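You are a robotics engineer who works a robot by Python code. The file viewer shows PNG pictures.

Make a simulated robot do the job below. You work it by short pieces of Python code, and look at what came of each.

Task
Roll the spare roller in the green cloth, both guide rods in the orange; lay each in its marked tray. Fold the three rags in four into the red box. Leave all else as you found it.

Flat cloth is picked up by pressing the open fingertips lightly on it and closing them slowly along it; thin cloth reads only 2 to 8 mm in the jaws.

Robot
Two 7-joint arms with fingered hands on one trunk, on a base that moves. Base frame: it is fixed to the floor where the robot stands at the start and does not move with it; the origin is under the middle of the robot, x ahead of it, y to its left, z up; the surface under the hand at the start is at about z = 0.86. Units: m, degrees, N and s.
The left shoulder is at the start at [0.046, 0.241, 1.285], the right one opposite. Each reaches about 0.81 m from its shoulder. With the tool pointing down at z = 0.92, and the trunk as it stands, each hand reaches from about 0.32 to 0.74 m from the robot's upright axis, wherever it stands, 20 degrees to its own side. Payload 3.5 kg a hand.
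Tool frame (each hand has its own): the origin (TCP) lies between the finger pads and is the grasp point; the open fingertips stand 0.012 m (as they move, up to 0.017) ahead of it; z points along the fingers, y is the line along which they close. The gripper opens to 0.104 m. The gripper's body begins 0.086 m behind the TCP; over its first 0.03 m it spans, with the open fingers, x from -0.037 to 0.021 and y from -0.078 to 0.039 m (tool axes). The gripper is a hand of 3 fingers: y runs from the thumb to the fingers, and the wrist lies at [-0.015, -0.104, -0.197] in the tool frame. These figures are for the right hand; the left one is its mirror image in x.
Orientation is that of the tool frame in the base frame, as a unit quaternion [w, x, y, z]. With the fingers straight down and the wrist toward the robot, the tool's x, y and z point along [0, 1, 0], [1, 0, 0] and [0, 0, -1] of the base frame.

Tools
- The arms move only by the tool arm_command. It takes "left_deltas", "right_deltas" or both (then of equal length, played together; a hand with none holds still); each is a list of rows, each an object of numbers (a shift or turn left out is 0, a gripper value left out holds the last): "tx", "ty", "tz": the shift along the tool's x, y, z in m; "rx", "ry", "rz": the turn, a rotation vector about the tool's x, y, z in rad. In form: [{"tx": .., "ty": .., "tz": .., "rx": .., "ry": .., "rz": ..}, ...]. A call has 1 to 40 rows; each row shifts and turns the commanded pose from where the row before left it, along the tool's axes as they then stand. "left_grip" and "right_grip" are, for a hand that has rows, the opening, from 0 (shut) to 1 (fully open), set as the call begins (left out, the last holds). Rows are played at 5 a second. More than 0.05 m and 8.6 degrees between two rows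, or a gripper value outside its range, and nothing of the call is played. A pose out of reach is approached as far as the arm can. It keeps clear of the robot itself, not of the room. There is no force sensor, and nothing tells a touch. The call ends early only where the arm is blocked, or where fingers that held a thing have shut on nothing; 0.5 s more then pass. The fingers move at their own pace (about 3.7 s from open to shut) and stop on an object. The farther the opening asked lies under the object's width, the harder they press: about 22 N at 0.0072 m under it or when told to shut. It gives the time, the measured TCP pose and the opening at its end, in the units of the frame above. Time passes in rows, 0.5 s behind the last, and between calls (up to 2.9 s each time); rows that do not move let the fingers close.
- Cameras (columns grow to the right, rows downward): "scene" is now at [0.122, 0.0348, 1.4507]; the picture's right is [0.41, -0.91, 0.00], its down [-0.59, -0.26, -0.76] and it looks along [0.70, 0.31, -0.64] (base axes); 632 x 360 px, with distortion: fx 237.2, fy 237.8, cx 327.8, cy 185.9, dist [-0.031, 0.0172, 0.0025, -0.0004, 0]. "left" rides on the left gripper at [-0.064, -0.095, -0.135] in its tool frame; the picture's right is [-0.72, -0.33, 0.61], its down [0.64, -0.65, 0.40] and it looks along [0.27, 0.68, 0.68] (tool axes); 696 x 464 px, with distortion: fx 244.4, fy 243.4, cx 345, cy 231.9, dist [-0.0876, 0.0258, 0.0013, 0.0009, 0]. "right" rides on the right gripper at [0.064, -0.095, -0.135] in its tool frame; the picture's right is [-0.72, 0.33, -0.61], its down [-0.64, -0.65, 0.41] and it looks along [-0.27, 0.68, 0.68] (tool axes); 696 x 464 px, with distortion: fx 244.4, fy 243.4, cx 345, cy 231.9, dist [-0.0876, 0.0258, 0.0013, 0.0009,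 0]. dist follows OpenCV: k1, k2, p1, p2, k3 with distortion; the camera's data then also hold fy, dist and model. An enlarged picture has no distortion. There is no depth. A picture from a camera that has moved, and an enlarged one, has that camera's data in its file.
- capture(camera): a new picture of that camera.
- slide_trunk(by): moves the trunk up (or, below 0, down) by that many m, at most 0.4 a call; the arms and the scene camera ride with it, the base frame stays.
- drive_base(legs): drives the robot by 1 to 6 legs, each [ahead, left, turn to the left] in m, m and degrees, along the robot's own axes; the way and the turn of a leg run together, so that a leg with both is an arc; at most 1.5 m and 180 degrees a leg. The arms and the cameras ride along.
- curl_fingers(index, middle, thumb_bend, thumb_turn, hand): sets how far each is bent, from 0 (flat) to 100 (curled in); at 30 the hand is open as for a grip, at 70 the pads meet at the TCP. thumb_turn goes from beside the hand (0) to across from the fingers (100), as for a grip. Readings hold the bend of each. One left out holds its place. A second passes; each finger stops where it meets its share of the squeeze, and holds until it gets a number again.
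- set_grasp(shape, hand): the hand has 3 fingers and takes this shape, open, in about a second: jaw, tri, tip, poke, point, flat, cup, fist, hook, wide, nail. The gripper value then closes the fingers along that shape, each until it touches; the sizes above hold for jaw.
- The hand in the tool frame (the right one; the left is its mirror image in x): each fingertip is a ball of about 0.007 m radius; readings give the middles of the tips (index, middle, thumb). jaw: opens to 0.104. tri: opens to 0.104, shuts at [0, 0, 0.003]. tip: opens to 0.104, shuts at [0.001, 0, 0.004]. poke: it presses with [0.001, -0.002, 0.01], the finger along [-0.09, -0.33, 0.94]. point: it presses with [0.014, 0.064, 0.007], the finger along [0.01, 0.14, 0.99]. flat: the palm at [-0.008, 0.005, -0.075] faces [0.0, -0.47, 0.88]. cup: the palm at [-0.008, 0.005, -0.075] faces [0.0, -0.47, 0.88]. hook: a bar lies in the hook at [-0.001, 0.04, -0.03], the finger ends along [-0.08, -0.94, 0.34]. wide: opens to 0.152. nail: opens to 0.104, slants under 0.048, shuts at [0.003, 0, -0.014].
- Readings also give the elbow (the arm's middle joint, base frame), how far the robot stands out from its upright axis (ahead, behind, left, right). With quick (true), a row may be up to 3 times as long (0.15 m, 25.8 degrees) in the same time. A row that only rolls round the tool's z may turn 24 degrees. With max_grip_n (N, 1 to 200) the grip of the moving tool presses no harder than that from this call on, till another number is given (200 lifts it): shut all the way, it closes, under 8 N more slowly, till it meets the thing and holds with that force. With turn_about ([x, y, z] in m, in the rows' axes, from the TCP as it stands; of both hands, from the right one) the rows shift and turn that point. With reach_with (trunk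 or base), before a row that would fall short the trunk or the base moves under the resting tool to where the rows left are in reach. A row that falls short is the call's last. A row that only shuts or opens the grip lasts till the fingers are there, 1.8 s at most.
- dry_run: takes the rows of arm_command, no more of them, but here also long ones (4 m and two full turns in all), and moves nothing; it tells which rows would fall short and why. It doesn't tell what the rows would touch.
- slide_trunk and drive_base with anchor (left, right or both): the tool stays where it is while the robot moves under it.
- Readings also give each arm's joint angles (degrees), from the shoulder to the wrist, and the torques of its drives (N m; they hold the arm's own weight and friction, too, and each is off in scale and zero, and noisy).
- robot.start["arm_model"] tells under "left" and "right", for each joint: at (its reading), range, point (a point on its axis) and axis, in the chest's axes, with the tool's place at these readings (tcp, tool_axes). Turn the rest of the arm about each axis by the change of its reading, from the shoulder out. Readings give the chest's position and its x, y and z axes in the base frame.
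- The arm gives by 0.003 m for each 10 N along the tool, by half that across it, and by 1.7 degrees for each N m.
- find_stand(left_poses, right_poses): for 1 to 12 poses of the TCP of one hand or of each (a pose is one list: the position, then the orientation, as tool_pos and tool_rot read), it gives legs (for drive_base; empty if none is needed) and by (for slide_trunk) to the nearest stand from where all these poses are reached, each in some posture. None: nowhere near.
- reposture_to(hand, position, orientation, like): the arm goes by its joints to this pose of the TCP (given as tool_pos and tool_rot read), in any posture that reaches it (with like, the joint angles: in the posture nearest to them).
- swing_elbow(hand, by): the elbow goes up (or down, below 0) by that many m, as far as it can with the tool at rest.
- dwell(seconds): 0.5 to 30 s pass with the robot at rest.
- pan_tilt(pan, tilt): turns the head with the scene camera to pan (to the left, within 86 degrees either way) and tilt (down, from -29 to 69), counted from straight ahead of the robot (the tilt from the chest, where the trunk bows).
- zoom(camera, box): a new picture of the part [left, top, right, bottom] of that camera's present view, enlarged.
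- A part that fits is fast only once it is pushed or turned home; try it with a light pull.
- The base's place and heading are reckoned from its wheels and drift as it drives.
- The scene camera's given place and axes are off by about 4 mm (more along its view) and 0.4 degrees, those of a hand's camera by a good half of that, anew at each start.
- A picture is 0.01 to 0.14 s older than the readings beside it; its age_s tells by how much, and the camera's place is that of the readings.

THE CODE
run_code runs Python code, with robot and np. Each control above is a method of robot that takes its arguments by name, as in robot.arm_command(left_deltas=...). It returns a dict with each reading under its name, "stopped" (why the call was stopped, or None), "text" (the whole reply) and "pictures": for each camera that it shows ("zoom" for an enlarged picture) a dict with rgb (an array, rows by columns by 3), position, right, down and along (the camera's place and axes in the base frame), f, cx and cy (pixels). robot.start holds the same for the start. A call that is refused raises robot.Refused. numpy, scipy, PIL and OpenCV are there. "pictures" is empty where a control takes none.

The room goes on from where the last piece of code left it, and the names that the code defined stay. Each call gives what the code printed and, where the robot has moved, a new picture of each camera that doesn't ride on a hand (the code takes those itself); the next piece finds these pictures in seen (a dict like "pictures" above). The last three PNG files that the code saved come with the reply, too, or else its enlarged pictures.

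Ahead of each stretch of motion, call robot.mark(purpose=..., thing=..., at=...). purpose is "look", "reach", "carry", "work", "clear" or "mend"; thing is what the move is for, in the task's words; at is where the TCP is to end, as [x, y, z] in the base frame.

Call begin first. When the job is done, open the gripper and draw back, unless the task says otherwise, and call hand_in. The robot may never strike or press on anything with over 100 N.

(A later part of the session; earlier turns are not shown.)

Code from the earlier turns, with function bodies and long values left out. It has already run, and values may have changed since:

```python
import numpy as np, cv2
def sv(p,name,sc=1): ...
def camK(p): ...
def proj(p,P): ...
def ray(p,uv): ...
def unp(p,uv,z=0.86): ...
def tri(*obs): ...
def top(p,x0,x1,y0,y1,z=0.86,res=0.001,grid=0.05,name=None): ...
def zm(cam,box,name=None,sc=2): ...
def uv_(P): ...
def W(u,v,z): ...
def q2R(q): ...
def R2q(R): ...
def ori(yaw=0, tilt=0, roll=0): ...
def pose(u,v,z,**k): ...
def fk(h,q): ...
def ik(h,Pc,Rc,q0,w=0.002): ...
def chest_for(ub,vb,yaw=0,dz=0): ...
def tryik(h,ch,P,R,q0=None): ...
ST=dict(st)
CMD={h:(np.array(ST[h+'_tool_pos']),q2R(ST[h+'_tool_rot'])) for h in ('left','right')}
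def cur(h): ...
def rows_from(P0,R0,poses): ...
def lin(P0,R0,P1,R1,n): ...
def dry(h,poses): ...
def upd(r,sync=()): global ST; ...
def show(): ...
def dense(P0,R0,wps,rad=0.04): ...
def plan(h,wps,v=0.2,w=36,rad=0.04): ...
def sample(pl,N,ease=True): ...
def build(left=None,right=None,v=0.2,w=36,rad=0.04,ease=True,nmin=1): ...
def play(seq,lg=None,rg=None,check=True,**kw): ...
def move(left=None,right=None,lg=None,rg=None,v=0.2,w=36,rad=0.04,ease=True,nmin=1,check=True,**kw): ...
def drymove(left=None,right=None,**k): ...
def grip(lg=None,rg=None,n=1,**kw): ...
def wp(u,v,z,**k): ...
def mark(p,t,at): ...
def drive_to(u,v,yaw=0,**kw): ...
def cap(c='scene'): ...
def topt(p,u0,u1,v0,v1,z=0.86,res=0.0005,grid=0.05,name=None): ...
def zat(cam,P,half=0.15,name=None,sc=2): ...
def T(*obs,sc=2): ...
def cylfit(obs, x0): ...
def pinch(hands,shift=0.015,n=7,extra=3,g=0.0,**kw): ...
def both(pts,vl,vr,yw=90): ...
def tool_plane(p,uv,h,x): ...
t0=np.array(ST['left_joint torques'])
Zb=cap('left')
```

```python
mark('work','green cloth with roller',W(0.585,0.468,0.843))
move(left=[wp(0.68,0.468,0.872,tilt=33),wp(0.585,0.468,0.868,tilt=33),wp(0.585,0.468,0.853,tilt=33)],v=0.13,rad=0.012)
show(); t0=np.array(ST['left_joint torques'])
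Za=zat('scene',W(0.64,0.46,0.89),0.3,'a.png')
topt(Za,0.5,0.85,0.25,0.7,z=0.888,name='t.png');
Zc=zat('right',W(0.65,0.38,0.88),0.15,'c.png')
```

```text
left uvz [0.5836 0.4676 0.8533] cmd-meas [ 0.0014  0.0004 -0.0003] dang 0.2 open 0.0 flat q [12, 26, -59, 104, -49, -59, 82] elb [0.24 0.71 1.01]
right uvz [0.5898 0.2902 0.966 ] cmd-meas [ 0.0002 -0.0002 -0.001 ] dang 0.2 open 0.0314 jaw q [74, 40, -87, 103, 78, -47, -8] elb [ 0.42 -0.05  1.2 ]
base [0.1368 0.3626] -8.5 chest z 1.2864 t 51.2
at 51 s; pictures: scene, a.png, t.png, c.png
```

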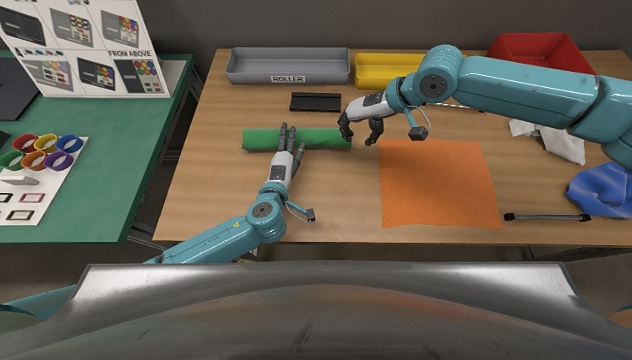

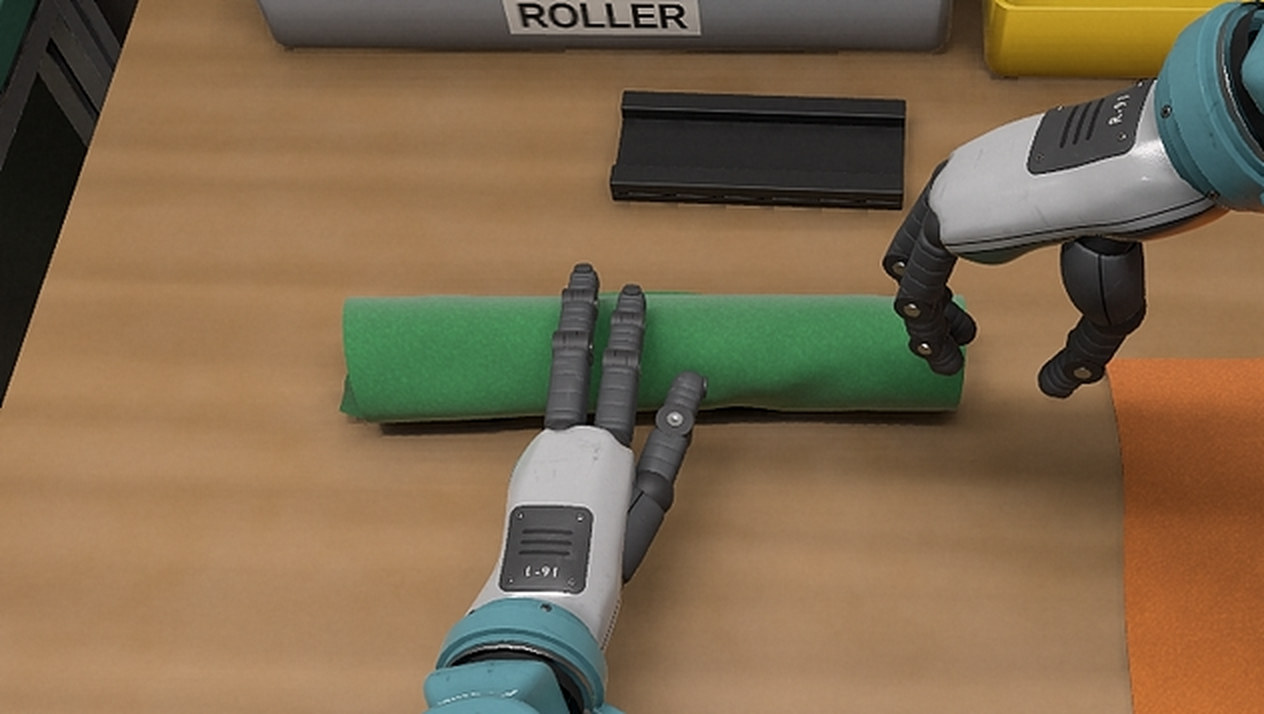

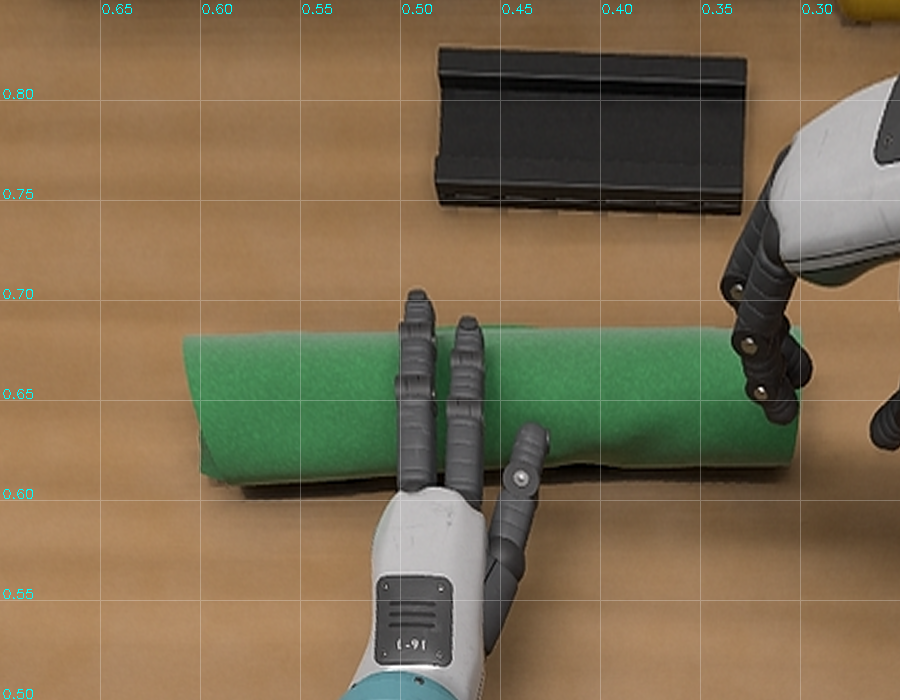

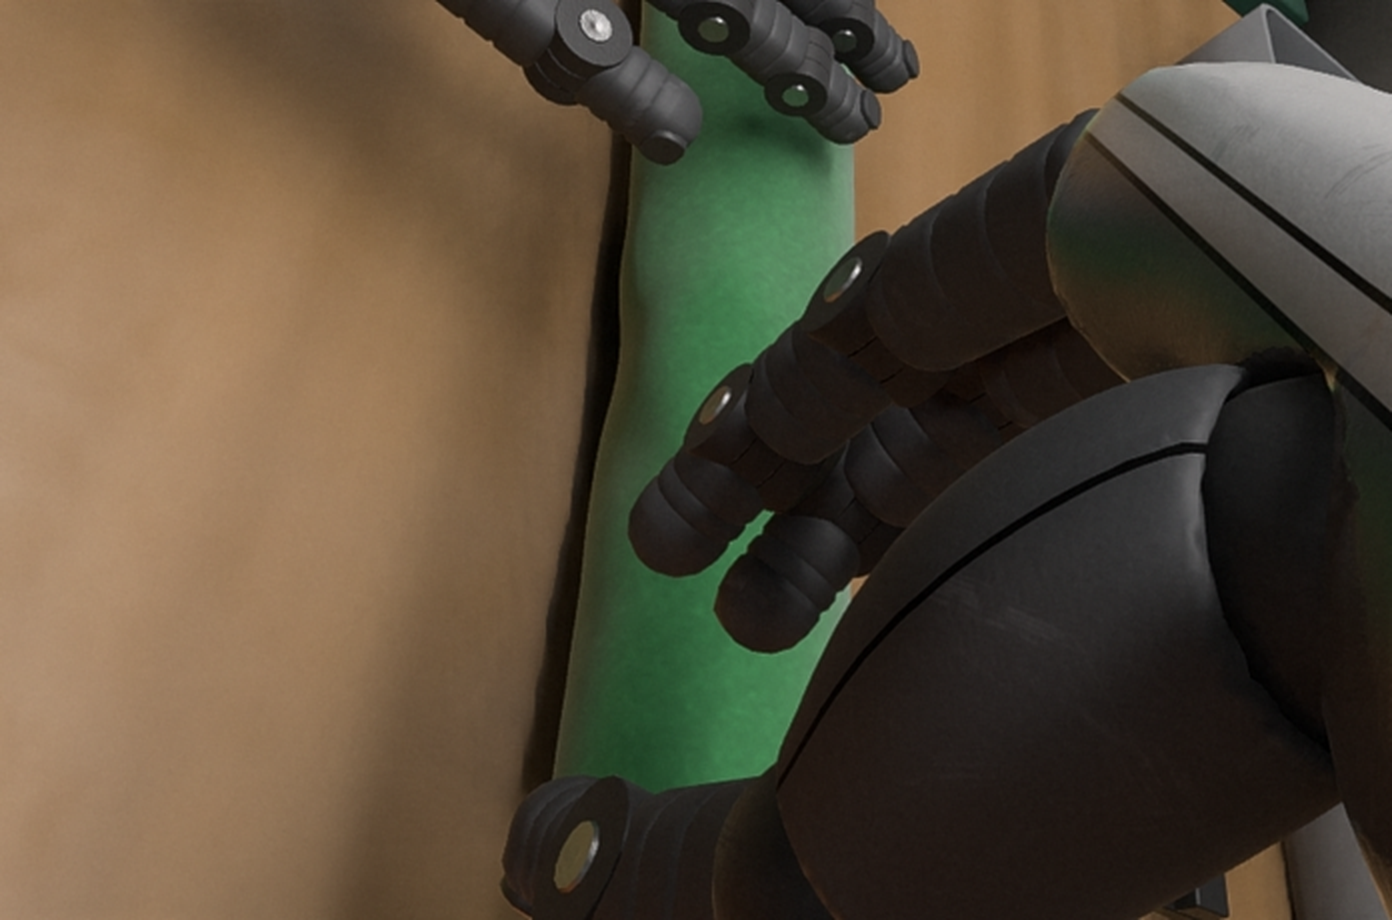

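```python
mark('work','green cloth with roller',W(0.72,0.468,0.849))
move(left=[wp(0.586,0.468,0.8435,tilt=33),wp(0.63,0.468,0.843,tilt=33),wp(0.67,0.468,0.847,tilt=33),wp(0.72,0.468,0.8485,tilt=33)],v=0.055,rad=0.003)
show(); print(np.array(ST['left_joint torques'])-t0)
Za=zat('scene',W(0.7,0.46,0.89),0.3,'a.png')
topt(Za,0.5,0.85,0.25,0.7,z=0.888,name='t.png');
Zb=cap('left'); sv(Zb,'b.png',2)
```

```text
left uvz [0.7194 0.4684 0.8512] cmd-meas [ 0.0006 -0.0004 -0.0027] dang 0.5 open 0.096 flat q [30, 17, -56, 78, -40, -45, 83] elb [0.32 0.67 1.03]
right uvz [0.5894 0.2906 0.966 ] cmd-meas [ 0.0006 -0.0006 -0.001 ] dang 0.2 open 0.0314 jaw q [74, 40, -87, 103, 78, -47, -8] elb [ 0.42 -0.05  1.2 ]
base [0.1368 0.3626] -8.5 chest z 1.2863 t 54.6
[ 1.18 -0.26 -0.91 -2.14  0.79 -0.05 -0.24]
at 55 s; pictures: scene, a.png, t.png, b.png
```

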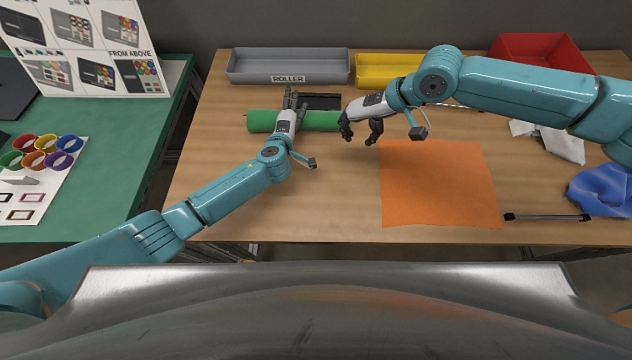

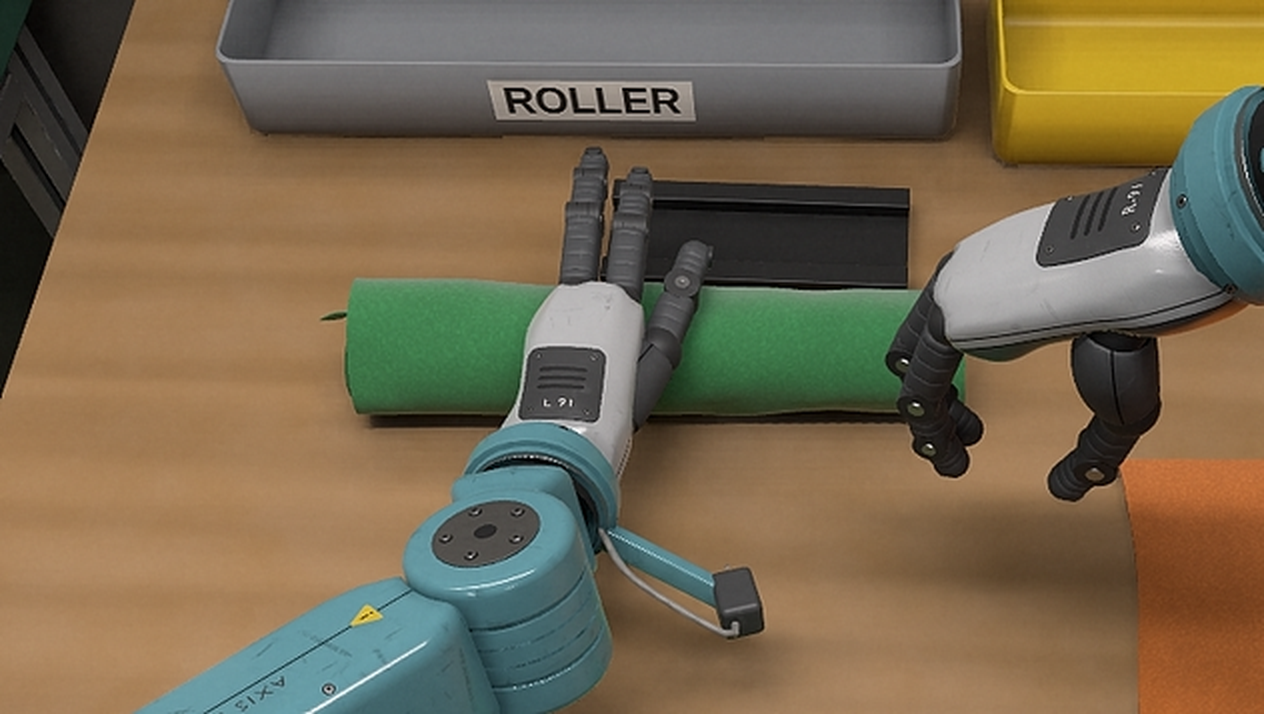

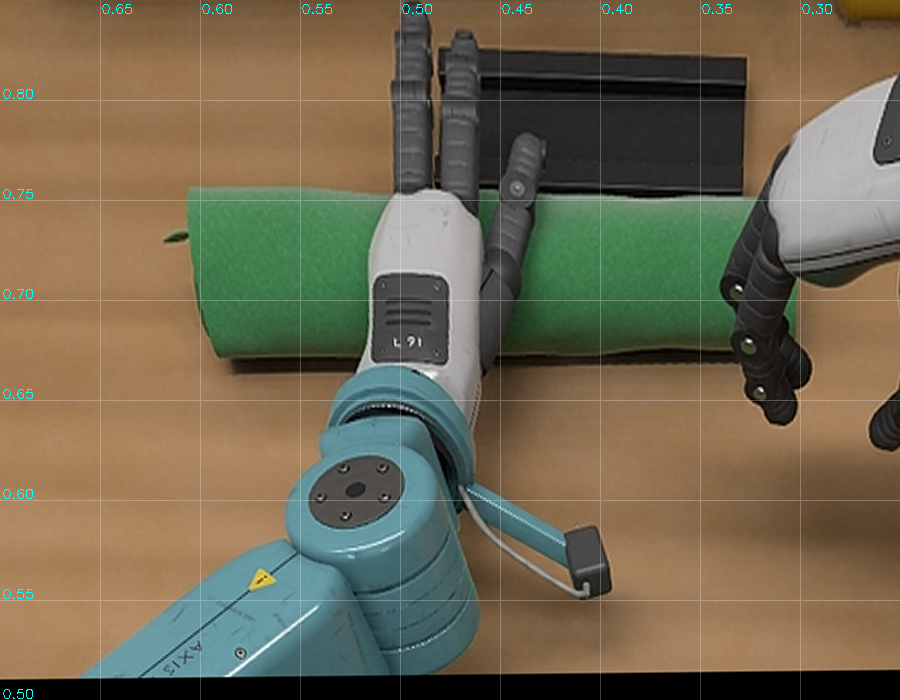

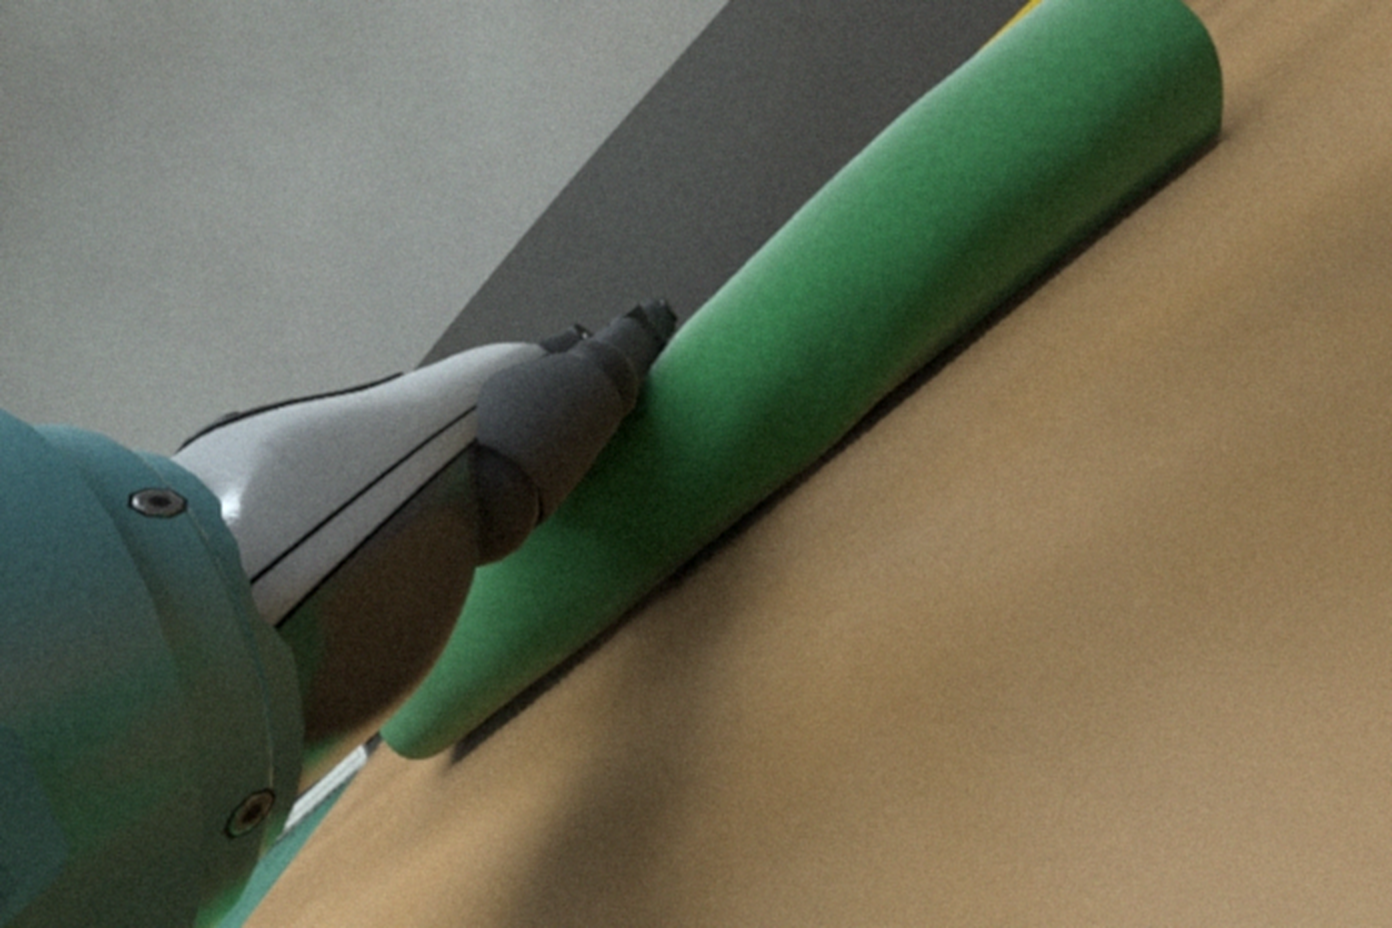

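```python
mark('reach','rolled roller',W(0.712,0.456,0.892))
move(left=[wp(0.719,0.468,0.885,tilt=31),wp(0.708,0.456,0.955,tilt=8)],right=[wp(0.58,0.25,0.965,yaw=45)],v=0.15)
upd(robot.set_grasp(shape='jaw',hand='left'))
show()
Za=zat('scene',W(0.7,0.46,0.89),0.3,'a.png')
topt(Za,0.5,0.85,0.25,0.7,z=0.888,name='t.png');
Zc=zat('right',W(0.71,0.36,0.89),0.15,'c.png')
```

```text
left uvz [0.707  0.4553 0.9549] cmd-meas [0.001  0.0007 0.0001] dang 0.2 open 0.1 jaw q [46, 18, -52, 93, 9, -77, 51] elb [0.39 0.67 1.08]
right uvz [0.5801 0.2503 0.9659] cmd-meas [-0.0001 -0.0003 -0.0009] dang 0.1 open 0.0314 jaw q [70, 48, -86, 116, 52, -52, 31] elb [ 0.39 -0.08  1.2 ]
base [0.1368 0.3626] -8.5 chest z 1.2867 t 57.4
at 57 s; pictures: scene, a.png, t.png, c.png
```

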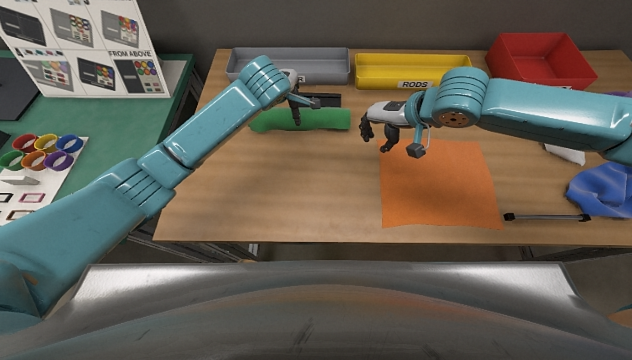

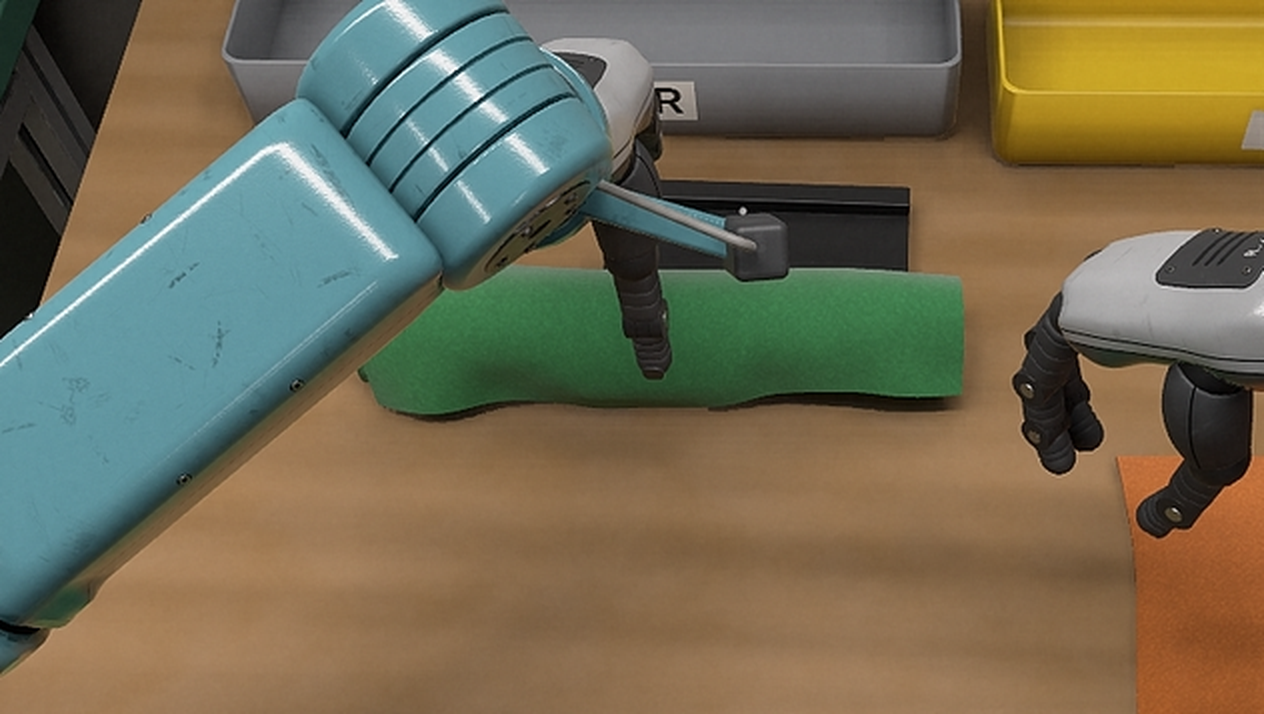

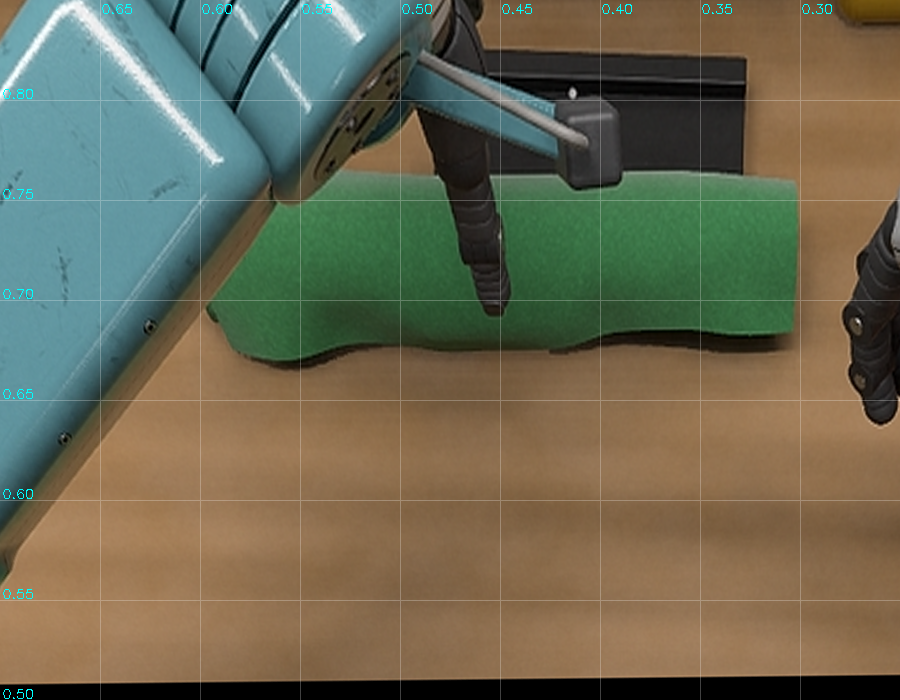

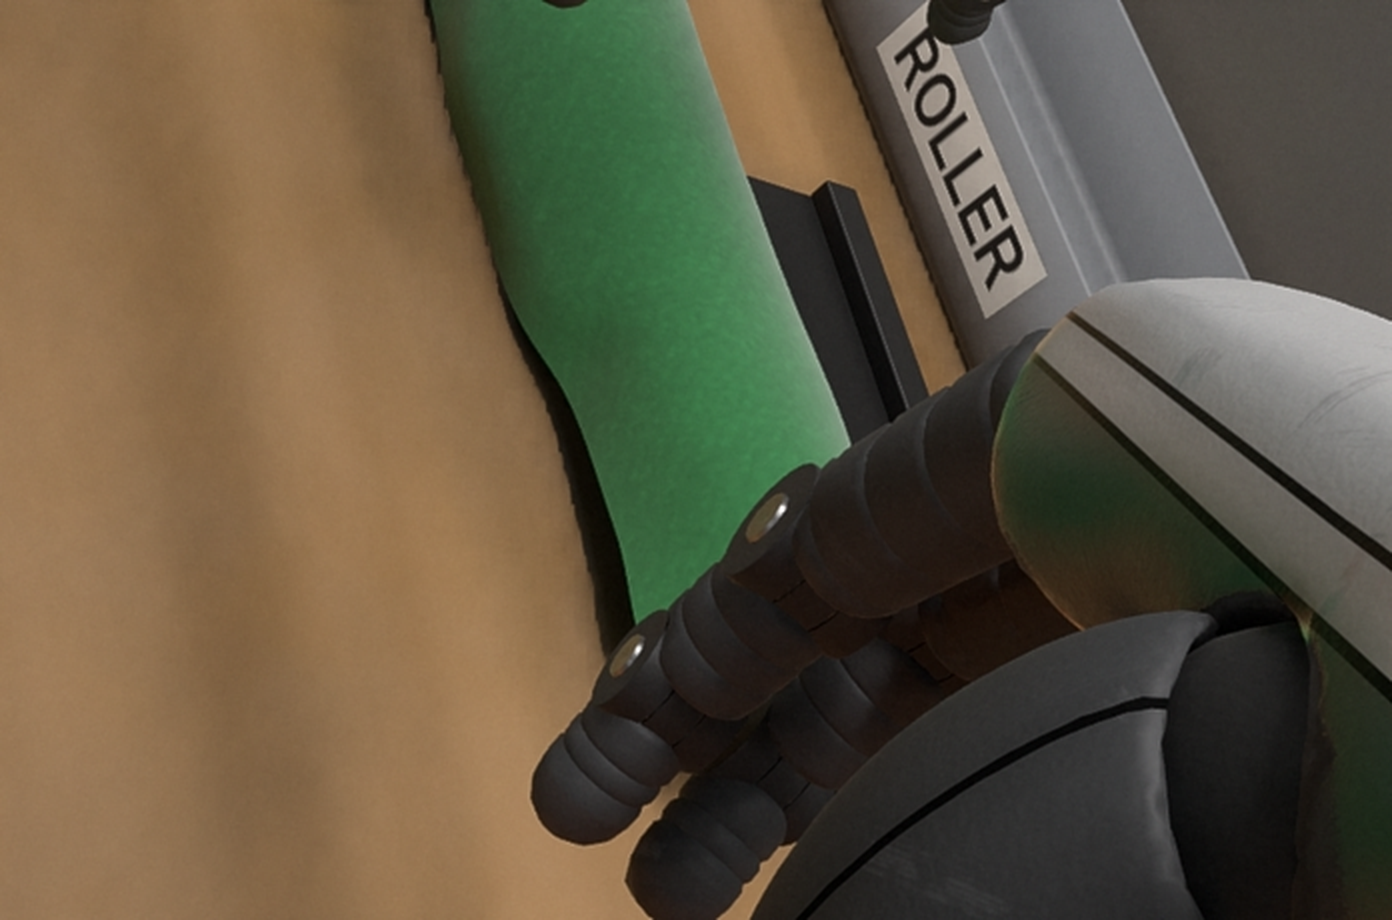

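```python
g=wp(0.723,0.456,0.889,tilt=1)
mark('reach','rolled roller',g)
move(left=[wp(0.722,0.456,0.93,tilt=2),g],v=0.1,lg=0.85)
grip(lg=0.3)
show(); print(ST['left_fingertips'])
Za=zat('scene',W(0.7,0.46,0.89),0.3,'a.png')
Zc=zat('right',W(0.72,0.45,0.92),0.2,'c.png')
Zb=cap('left'); sv(Zb,'b.png',2)
```

```text
left uvz [0.7218 0.4555 0.8895] cmd-meas [ 0.0012  0.0005 -0.0005] dang 0.4 open 0.0462 jaw q [47, 12, -52, 75, 13, -68, 46] elb [0.4  0.65 1.08]
right uvz [0.5802 0.2503 0.9658] cmd-meas [-0.0002 -0.0003 -0.0008] dang 0.1 open 0.0314 jaw q [70, 48, -86, 116, 52, -52, 31] elb [ 0.39 -0.08  1.2 ]
base [0.1368 0.3626] -8.5 chest z 1.2868 t 60.8
[[-0.0062, 0.0293, 0.0039], [0.0103, 0.0281, 0.0034], [0.0001, -0.0349, 0.0029]]
at 63 s; pictures: scene, a.png, c.png, b.png
```

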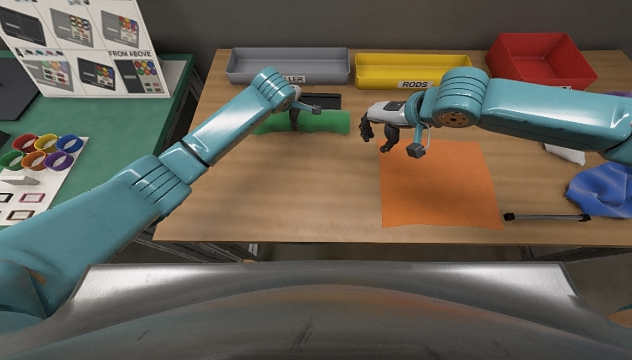

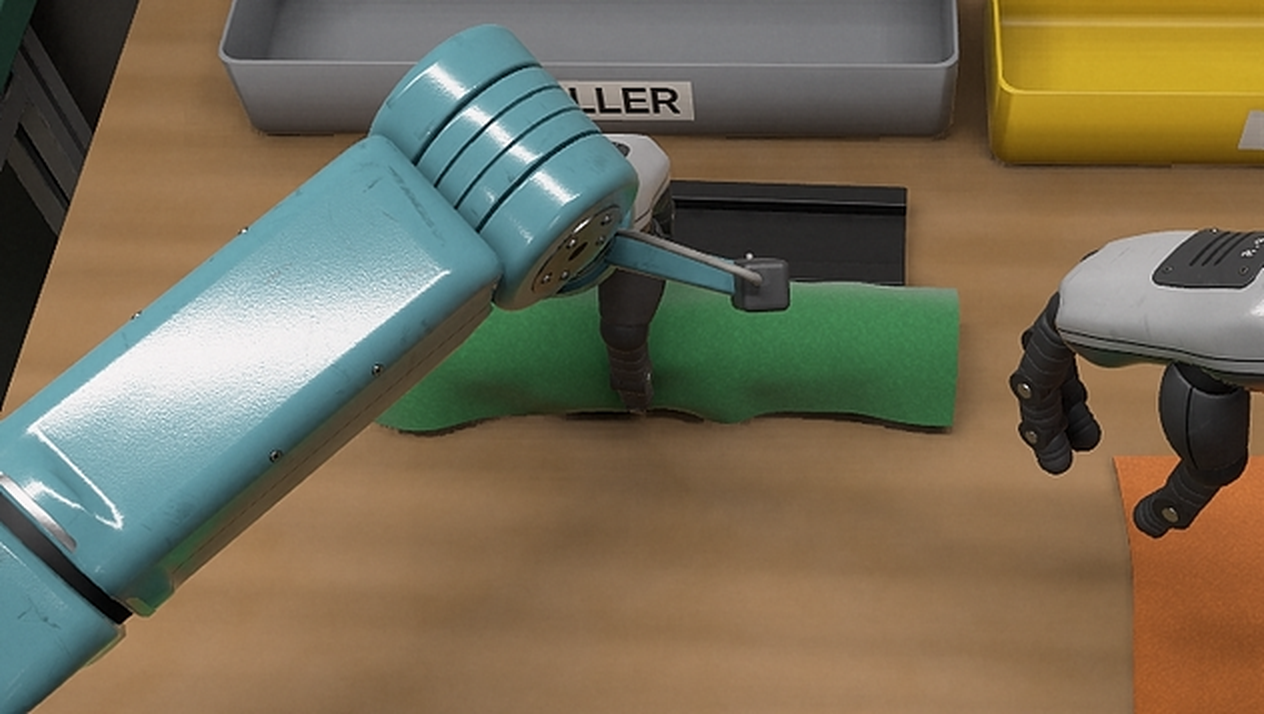

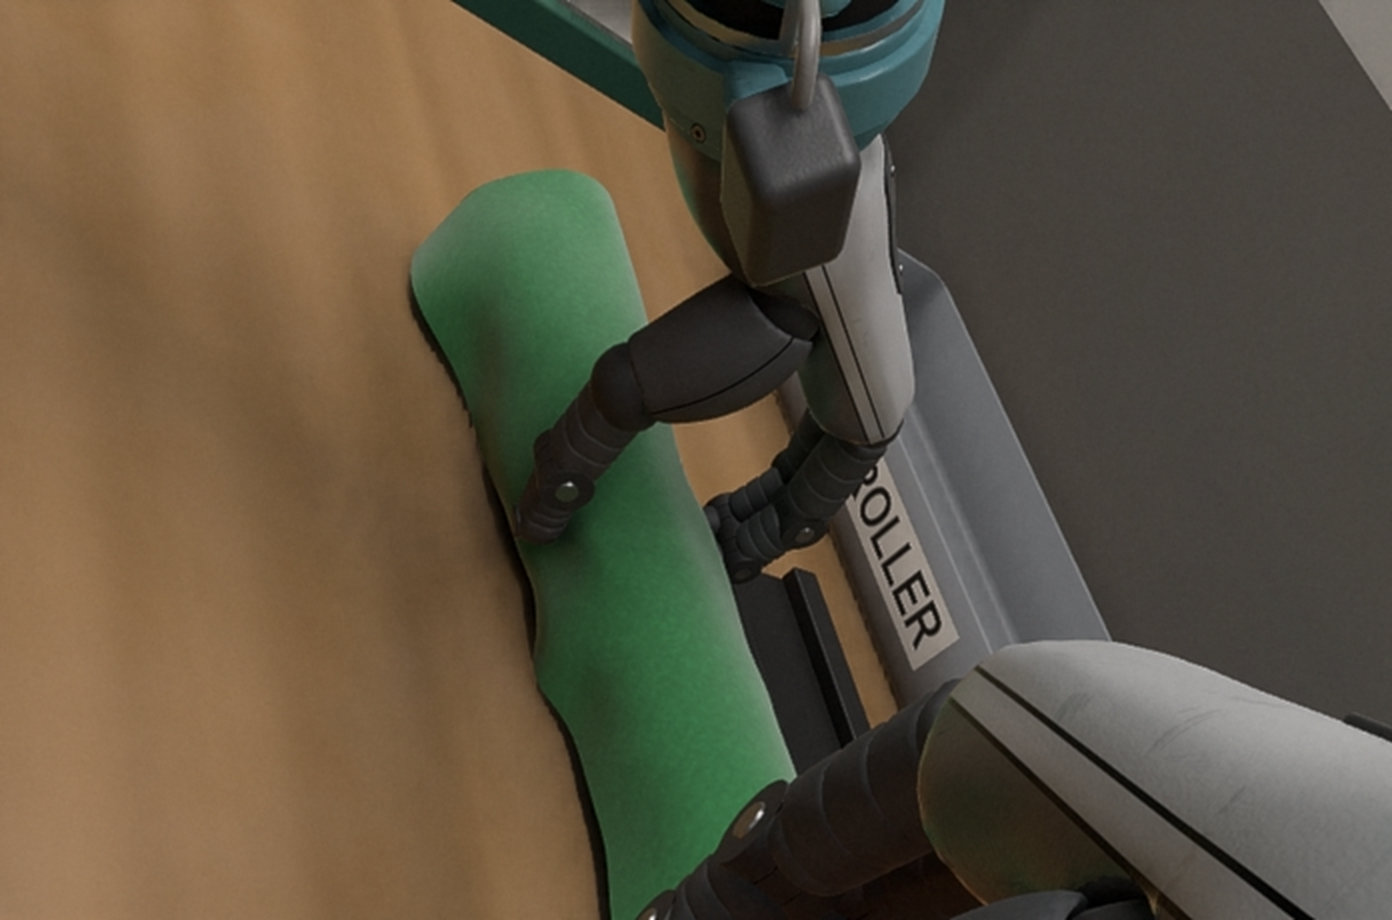

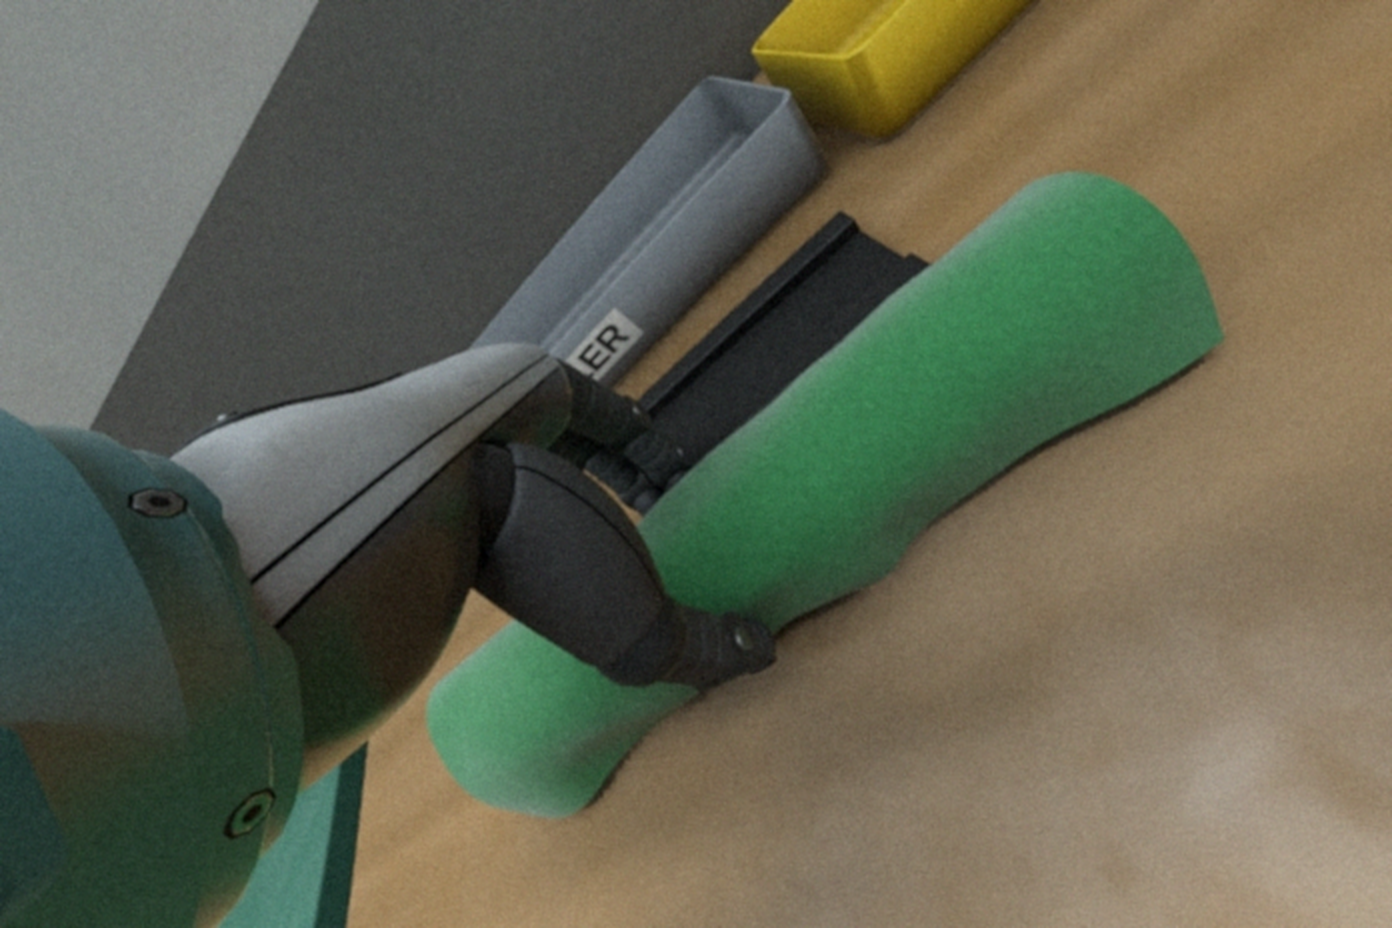

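```python
for nm,uv,x in [('th tip',(543,522),0),('thIP',(567,491),-0.009),('thMCP',(625,385),0),('DIP',(740,572),-0.014),('PIP',(805,533),-0.015),('MCP',(865,450),-0.008)]:
    print(nm,tool_plane(Zc,uv,'left',x))
for ub,vb,dz in [(0.2,0.33,-0.1),(0.23,0.3,-0.05),(0.25,0.3,0),(0.22,0.3,-0.1)]:
    ch=chest_for(ub,vb,0,dz); print('stand',ub,vb,dz)
    for nm,h,P,R in [('tray','left',W(.957,.49,.893),ori(tilt=12)),('pre','left',W(.957,.49,.96),ori(tilt=15))]:
        q,e,el=tryik(h,ch,P,R); print('  ',nm,q,e,el)
Rr=cap('right'); sv(Rr,'c.png',2)
```

```text
th tip [ 0.     -0.0349  0.005 ]
thIP [-0.009  -0.0441 -0.0179]
thMCP [ 0.     -0.0444 -0.0515]
DIP [-0.014   0.0347 -0.0092]
PIP [-0.015   0.0418 -0.0342]
MCP [-0.008   0.0402 -0.066 ]
stand 0.2 0.33 -0.1
   tray [ 75.  -3. -27.  15.  12. -37.  16.] 0.0014 [0.54 0.54 1.11]
   pre [ 71.   2. -26.  39.  10. -52.  19.] 0.0002 [0.53 0.57 1.09]
stand 0.23 0.3 -0.05
   tray [ 59.   5. -25.  40.  10. -44.  18.] 0.0001 [0.54 0.55 1.08]
   pre [ 59.   8. -25.  55.  10. -54.  19.] 0.0001 [0.54 0.57 1.08]
stand 0.25 0.3 0
   tray [ 53.   5. -25.  41.   7. -39.  20.] 0.0001 [0.54 0.55 1.11]
   pre [ 51.   8. -25.  58.   7. -50.  21.] 0.0001 [0.53 0.57 1.1 ]
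stand 0.22 0.3 -0.1
   tray [ 63.   5. -25.  42.  12. -50.  17.] 0.0001 [0.54 0.56 1.05]
   pre [ 64.   7. -25.  54.  12. -59.  18.] 0.0001 [0.54 0.57 1.06]
at 66 s; pictures: c.png
```

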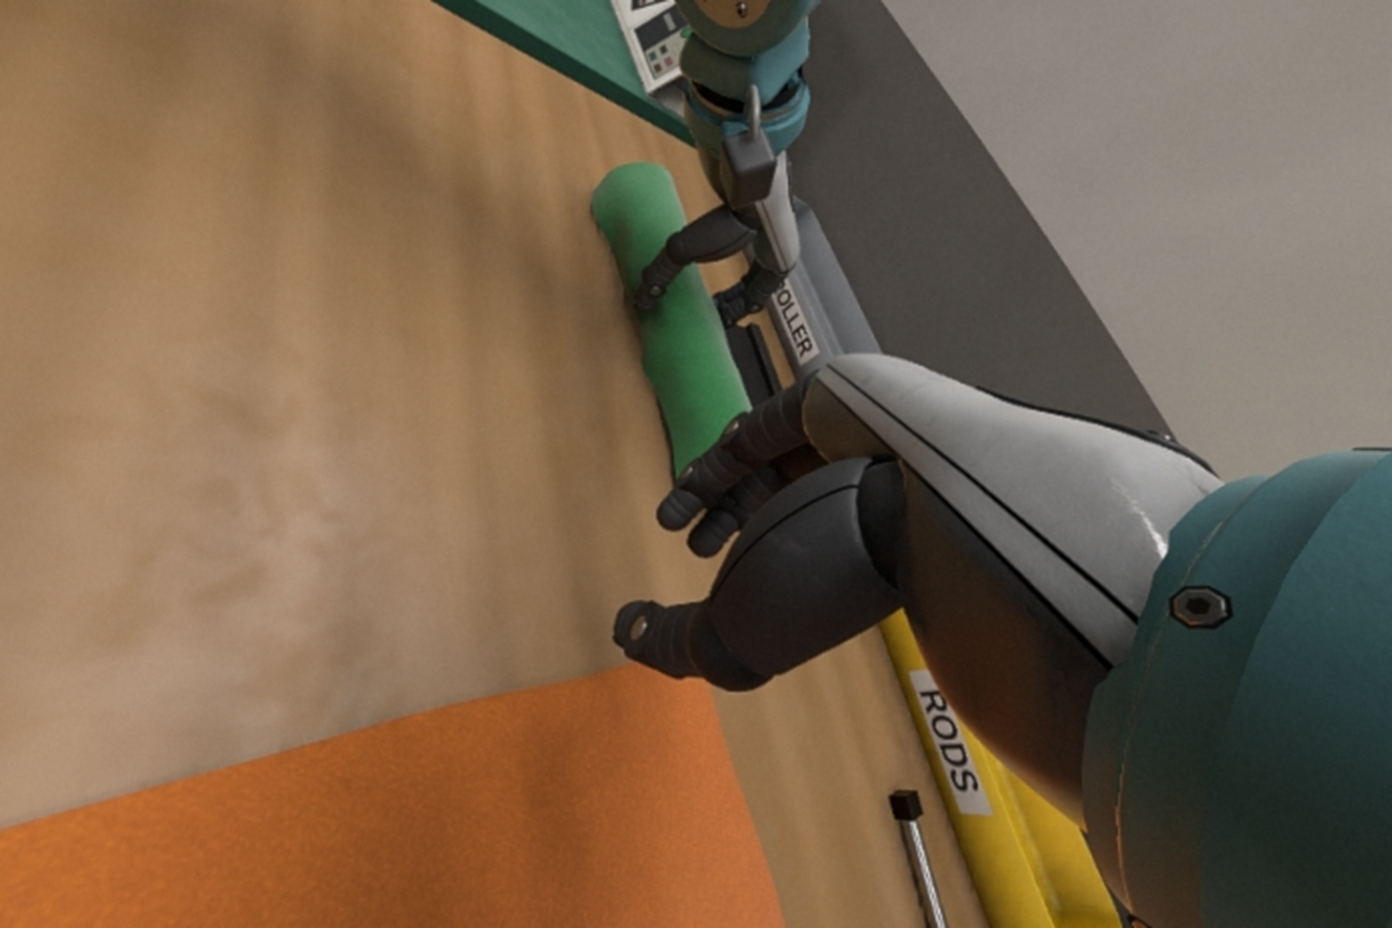

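```python
CAMT={'left':([-0.064,-0.095,-0.135],[-0.72,-0.33,0.61],[0.64,-0.65,0.40],[0.27,0.68,0.68])}
def cam_at(h,P,R):
    p=cap(h); P0,R0=cur(h); D=R*R0.inv()
    q=dict(p); q['position']=P+D.apply(p['position']-P0)
    for k in('right','down','along'): q[k]=D.apply(p[k])
    return q
def old_zoom(h,P,R,Pt,half):
    p=cam_at(h,P,R); H,Wd=p['rgb'].shape[:2]
    c=proj(p,Pt)[0]; dist=np.dot(Pt-p['position'],p['along']); hw=min(max(p['f']*half/dist,Wd/12),Wd/2); hh=hw*H/Wd
    cx=np.clip(c[0],hw,Wd-hw); cy=np.clip(c[1],hh,H-hh)
    z=dict(zm(h,[int(cx-hw),int(cy-hh),int(cx+hw),int(cy+hh)])); P0,R0=cur(h); D=R*R0.inv()
    z['position']=p['position']
    for k in('right','down','along'): z[k]=D.apply(z[k])
    return z
oL=old_zoom('left',*wp(0.4207,0.5804,0.8848,yaw=-90),W(0.42,0.55,0.87),0.15)
oR=old_zoom('right',*wp(0.4191,0.3457,0.8853,yaw=90),W(0.42,0.37,0.87),0.15)
B=T((oL,(1125,258)),(oR,(118,553)))
def plane(p,a,b):
    c,D=ray(p,[np.array(a)/2,np.array(b)/2]); n=np.cross(D[0],D[1]); return n/np.linalg.norm(n)
for la in [(935,0),(1085,0)]:
  for ra in [(325,0),(0,370)]:
    d=np.cross(plane(oL,(1120,245),la),plane(oR,(124,542),ra)); d/=d[2]
    print(la,ra,uv_(B+d*(0.84-B[2]))-[0.1368,0.3626,0])
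sv(cap(),'s.png')
```

```text
[0.2919 0.372  0.5478] [0.028, 0.028]
(935, 0) (325, 0) [ 0.1686 -0.0465  0.84  ]
(935, 0) (0, 370) [ 0.1657 -0.062   0.84  ]
(1085, 0) (325, 0) [0.1232 0.0541 0.84  ]
(1085, 0) (0, 370) [ 0.0715 -0.0288  0.84  ]
at 69 s; pictures: s.png
```

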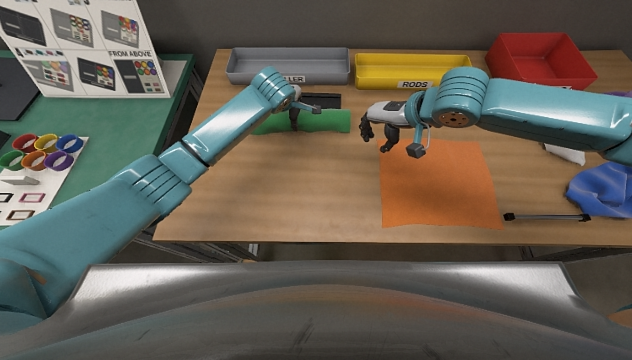

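```python
for z in (0.1,0.15,0.2,0.25,0.3):
    print(z,[ (uv_(unp(p,np.array(a)/2,z))-[0.1368,0.3626,0])[:2].round(3).tolist() for p,a in [(oL,(1242,520)),(oL,(1125,258)),(oR,(118,553)),(oL,(1058,350)),(oR,(198,490))]])
B=T((oL,(1242,520)),(oR,(118,553)))
```

```text
0.1 [[0.147, 0.022], [0.039, -0.273], [0.151, 0.116], [0.157, -0.233], [0.162, 0.197]]
0.15 [[0.151, 0.037], [0.049, -0.241], [0.154, 0.103], [0.161, -0.204], [0.165, 0.18]]
0.2 [[0.155, 0.053], [0.058, -0.21], [0.158, 0.091], [0.164, -0.174], [0.168, 0.163]]
0.25 [[0.159, 0.069], [0.068, -0.178], [0.162, 0.079], [0.168, -0.144], [0.171, 0.146]]
0.3 [[0.163, 0.085], [0.078, -0.146], [0.165, 0.066], [0.171, -0.115], [0.174, 0.129]]
[0.2983 0.4368 0.2678] [0.0009, 0.0009]
at 69 s; pictures: none, as the robot has not moved
```

```python
for la in [(900,0),(1195,0)]:
  for ra in [(325,0),(0,370)]:
    d=np.cross(plane(oL,(1238,505),la),plane(oR,(124,542),ra)); d/=d[2]
    print(la,ra,[(uv_(B+d*(z-B[2]))-[0.1368,0.3626,0]).round(3).tolist() for z in (0.8,0.86,1.1)])
```

```text
(900, 0) (325, 0) [[0.162, 0.025, 0.8], [0.162, 0.02, 0.86], [0.163, -0.003, 1.1]]
(900, 0) (0, 370) [[0.148, -0.044, 0.8], [0.147, -0.058, 0.86], [0.141, -0.111, 1.1]]
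(1195, 0) (325, 0) [[0.116, 0.127, 0.8], [0.111, 0.133, 0.86], [0.091, 0.157, 1.1]]
(1195, 0) (0, 370) [[0.022, 0.0, 0.8], [0.006, -0.008, 0.86], [-0.057, -0.042, 1.1]]
at 69 s; pictures: none, as the robot has not moved
```

```python
ch=chest_for(0.185,0.29,-22,0)
for nm,h,P,R in [('now','left',W(.79,.49,.965),ori(tilt=8)),('tray','left',W(.965,.495,.893),ori(tilt=12)),('pre','left',W(.965,.495,.96),ori(tilt=12))]:
    print(nm,*tryik(h,ch,P,R))
mark('carry','rolled roller',W(0.964,0.495,0.893))
move(left=[wp(0.725,0.457,0.955,tilt=4),wp(0.80,0.49,0.968,tilt=10)],v=0.13,rad=0.03)
print(ST['left_opening'])
if ST['left_opening']>0.035:
    drive_to(0.185,0.29,-22,anchor='left')
show()
Za=zat('scene',W(0.9,0.49,0.9),0.3,'a.png')
Zb=cap('left'); sv(Zb,'b.png',2)
Zc=cap('right'); sv(Zc,'c.png',2)
```

```text
now [ 10.  36.   2. 113.  15. -77.  32.] 0.0 [0.44 0.64 1.05]
tray [ 43.  29. -12.  50.  16. -41.  18.] 0.0001 [0.55 0.55 1.1 ]
pre [ 44.  32. -10.  62.  17. -53.  19.] 0.0001 [0.55 0.57 1.1 ]
STOPPED: stopped in row 8 (left hand): the held thing left the tool; the commanded pose is now the measured one
time_s: 71.4
left_tool_pos: [0.866, 0.3585, 0.9682]
left_tool_rot: [0.067, 0.758, 0.646, 0.055]
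left_opening: 0.0286
left_shape: jaw
left_bend: [59.0, 59.0, 58.0, 100.0]
left_fingertips: [[-0.0057, 0.0221, 0.004], [0.0107, 0.0218, 0.0039], [0.0001, -0.0223, 0.0019]]
left_joint angles: [56.2, 13.7, -48.6, 69.2, 15.0, -62.4, 41.4]
left_joint torques: [12.48, 0.11, 2.95, 3.9, -0.33, 0.46, 0.07]
left_elbow: [0.525, 0.58, 1.116]
right_tool_pos: [0.6121, 0.1565, 0.9658]
right_tool_rot: [0.0, 0.454, 0.891, 0.001]
right_opening: 0.0314
right_shape: jaw
right_bend: [58.0, 58.0, 58.0, 100.0]
right_finge
Traceback (most recent call last):
  File "code42", line 6, in <module>
    move(left=[wp(0.725,0.457,0.955,tilt=4),wp(0.80,0.49,0.968,tilt=10)],v=0.13,rad=0.03)
    ~~~~^^^^^^^^^^^^^^^^^^^^^^^^^^^^^^^^^^^^^^^^^^^^^^^^^^^^^^^^^^^^^^^^^^^^^^^^^^^^^^^^^
  File "code10", line 64, in move
    return play(build(left,right,v,w,rad,ease,nmin),lg,rg,check,**kw)
  File "code10", line 61, in play
    raise RuntimeError('stopped')
RuntimeError: stopped
at 72 s; pictures: scene
```

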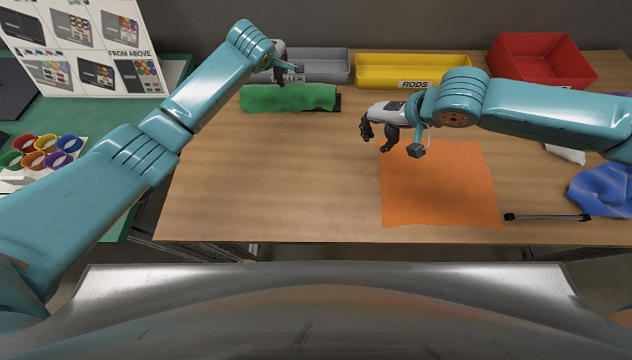

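```python
show()
Za=zat('scene',W(0.82,0.47,0.89),0.3,'a.png')
Zb=cap('left'); sv(Zb,'b.png',2)
Zc=zat('right',W(0.81,0.45,0.89),0.25,'c.png')
```

```text
left uvz [0.7993 0.4896 0.9682] cmd-meas [0. 0. 0.] dang 0.0 open 0.0286 jaw q [56, 14, -49, 69, 15, -62, 41] elb [0.43 0.66 1.12]
right uvz [0.5801 0.2503 0.9658] cmd-meas [-0.0001 -0.0003 -0.0008] dang 0.1 open 0.0314 jaw q [70, 48, -86, 117, 52, -52, 31] elb [ 0.39 -0.08  1.2 ]
base [0.1368 0.3626] -8.5 chest z 1.2862 t 71.4
at 72 s; pictures: a.png, b.png, c.png
```

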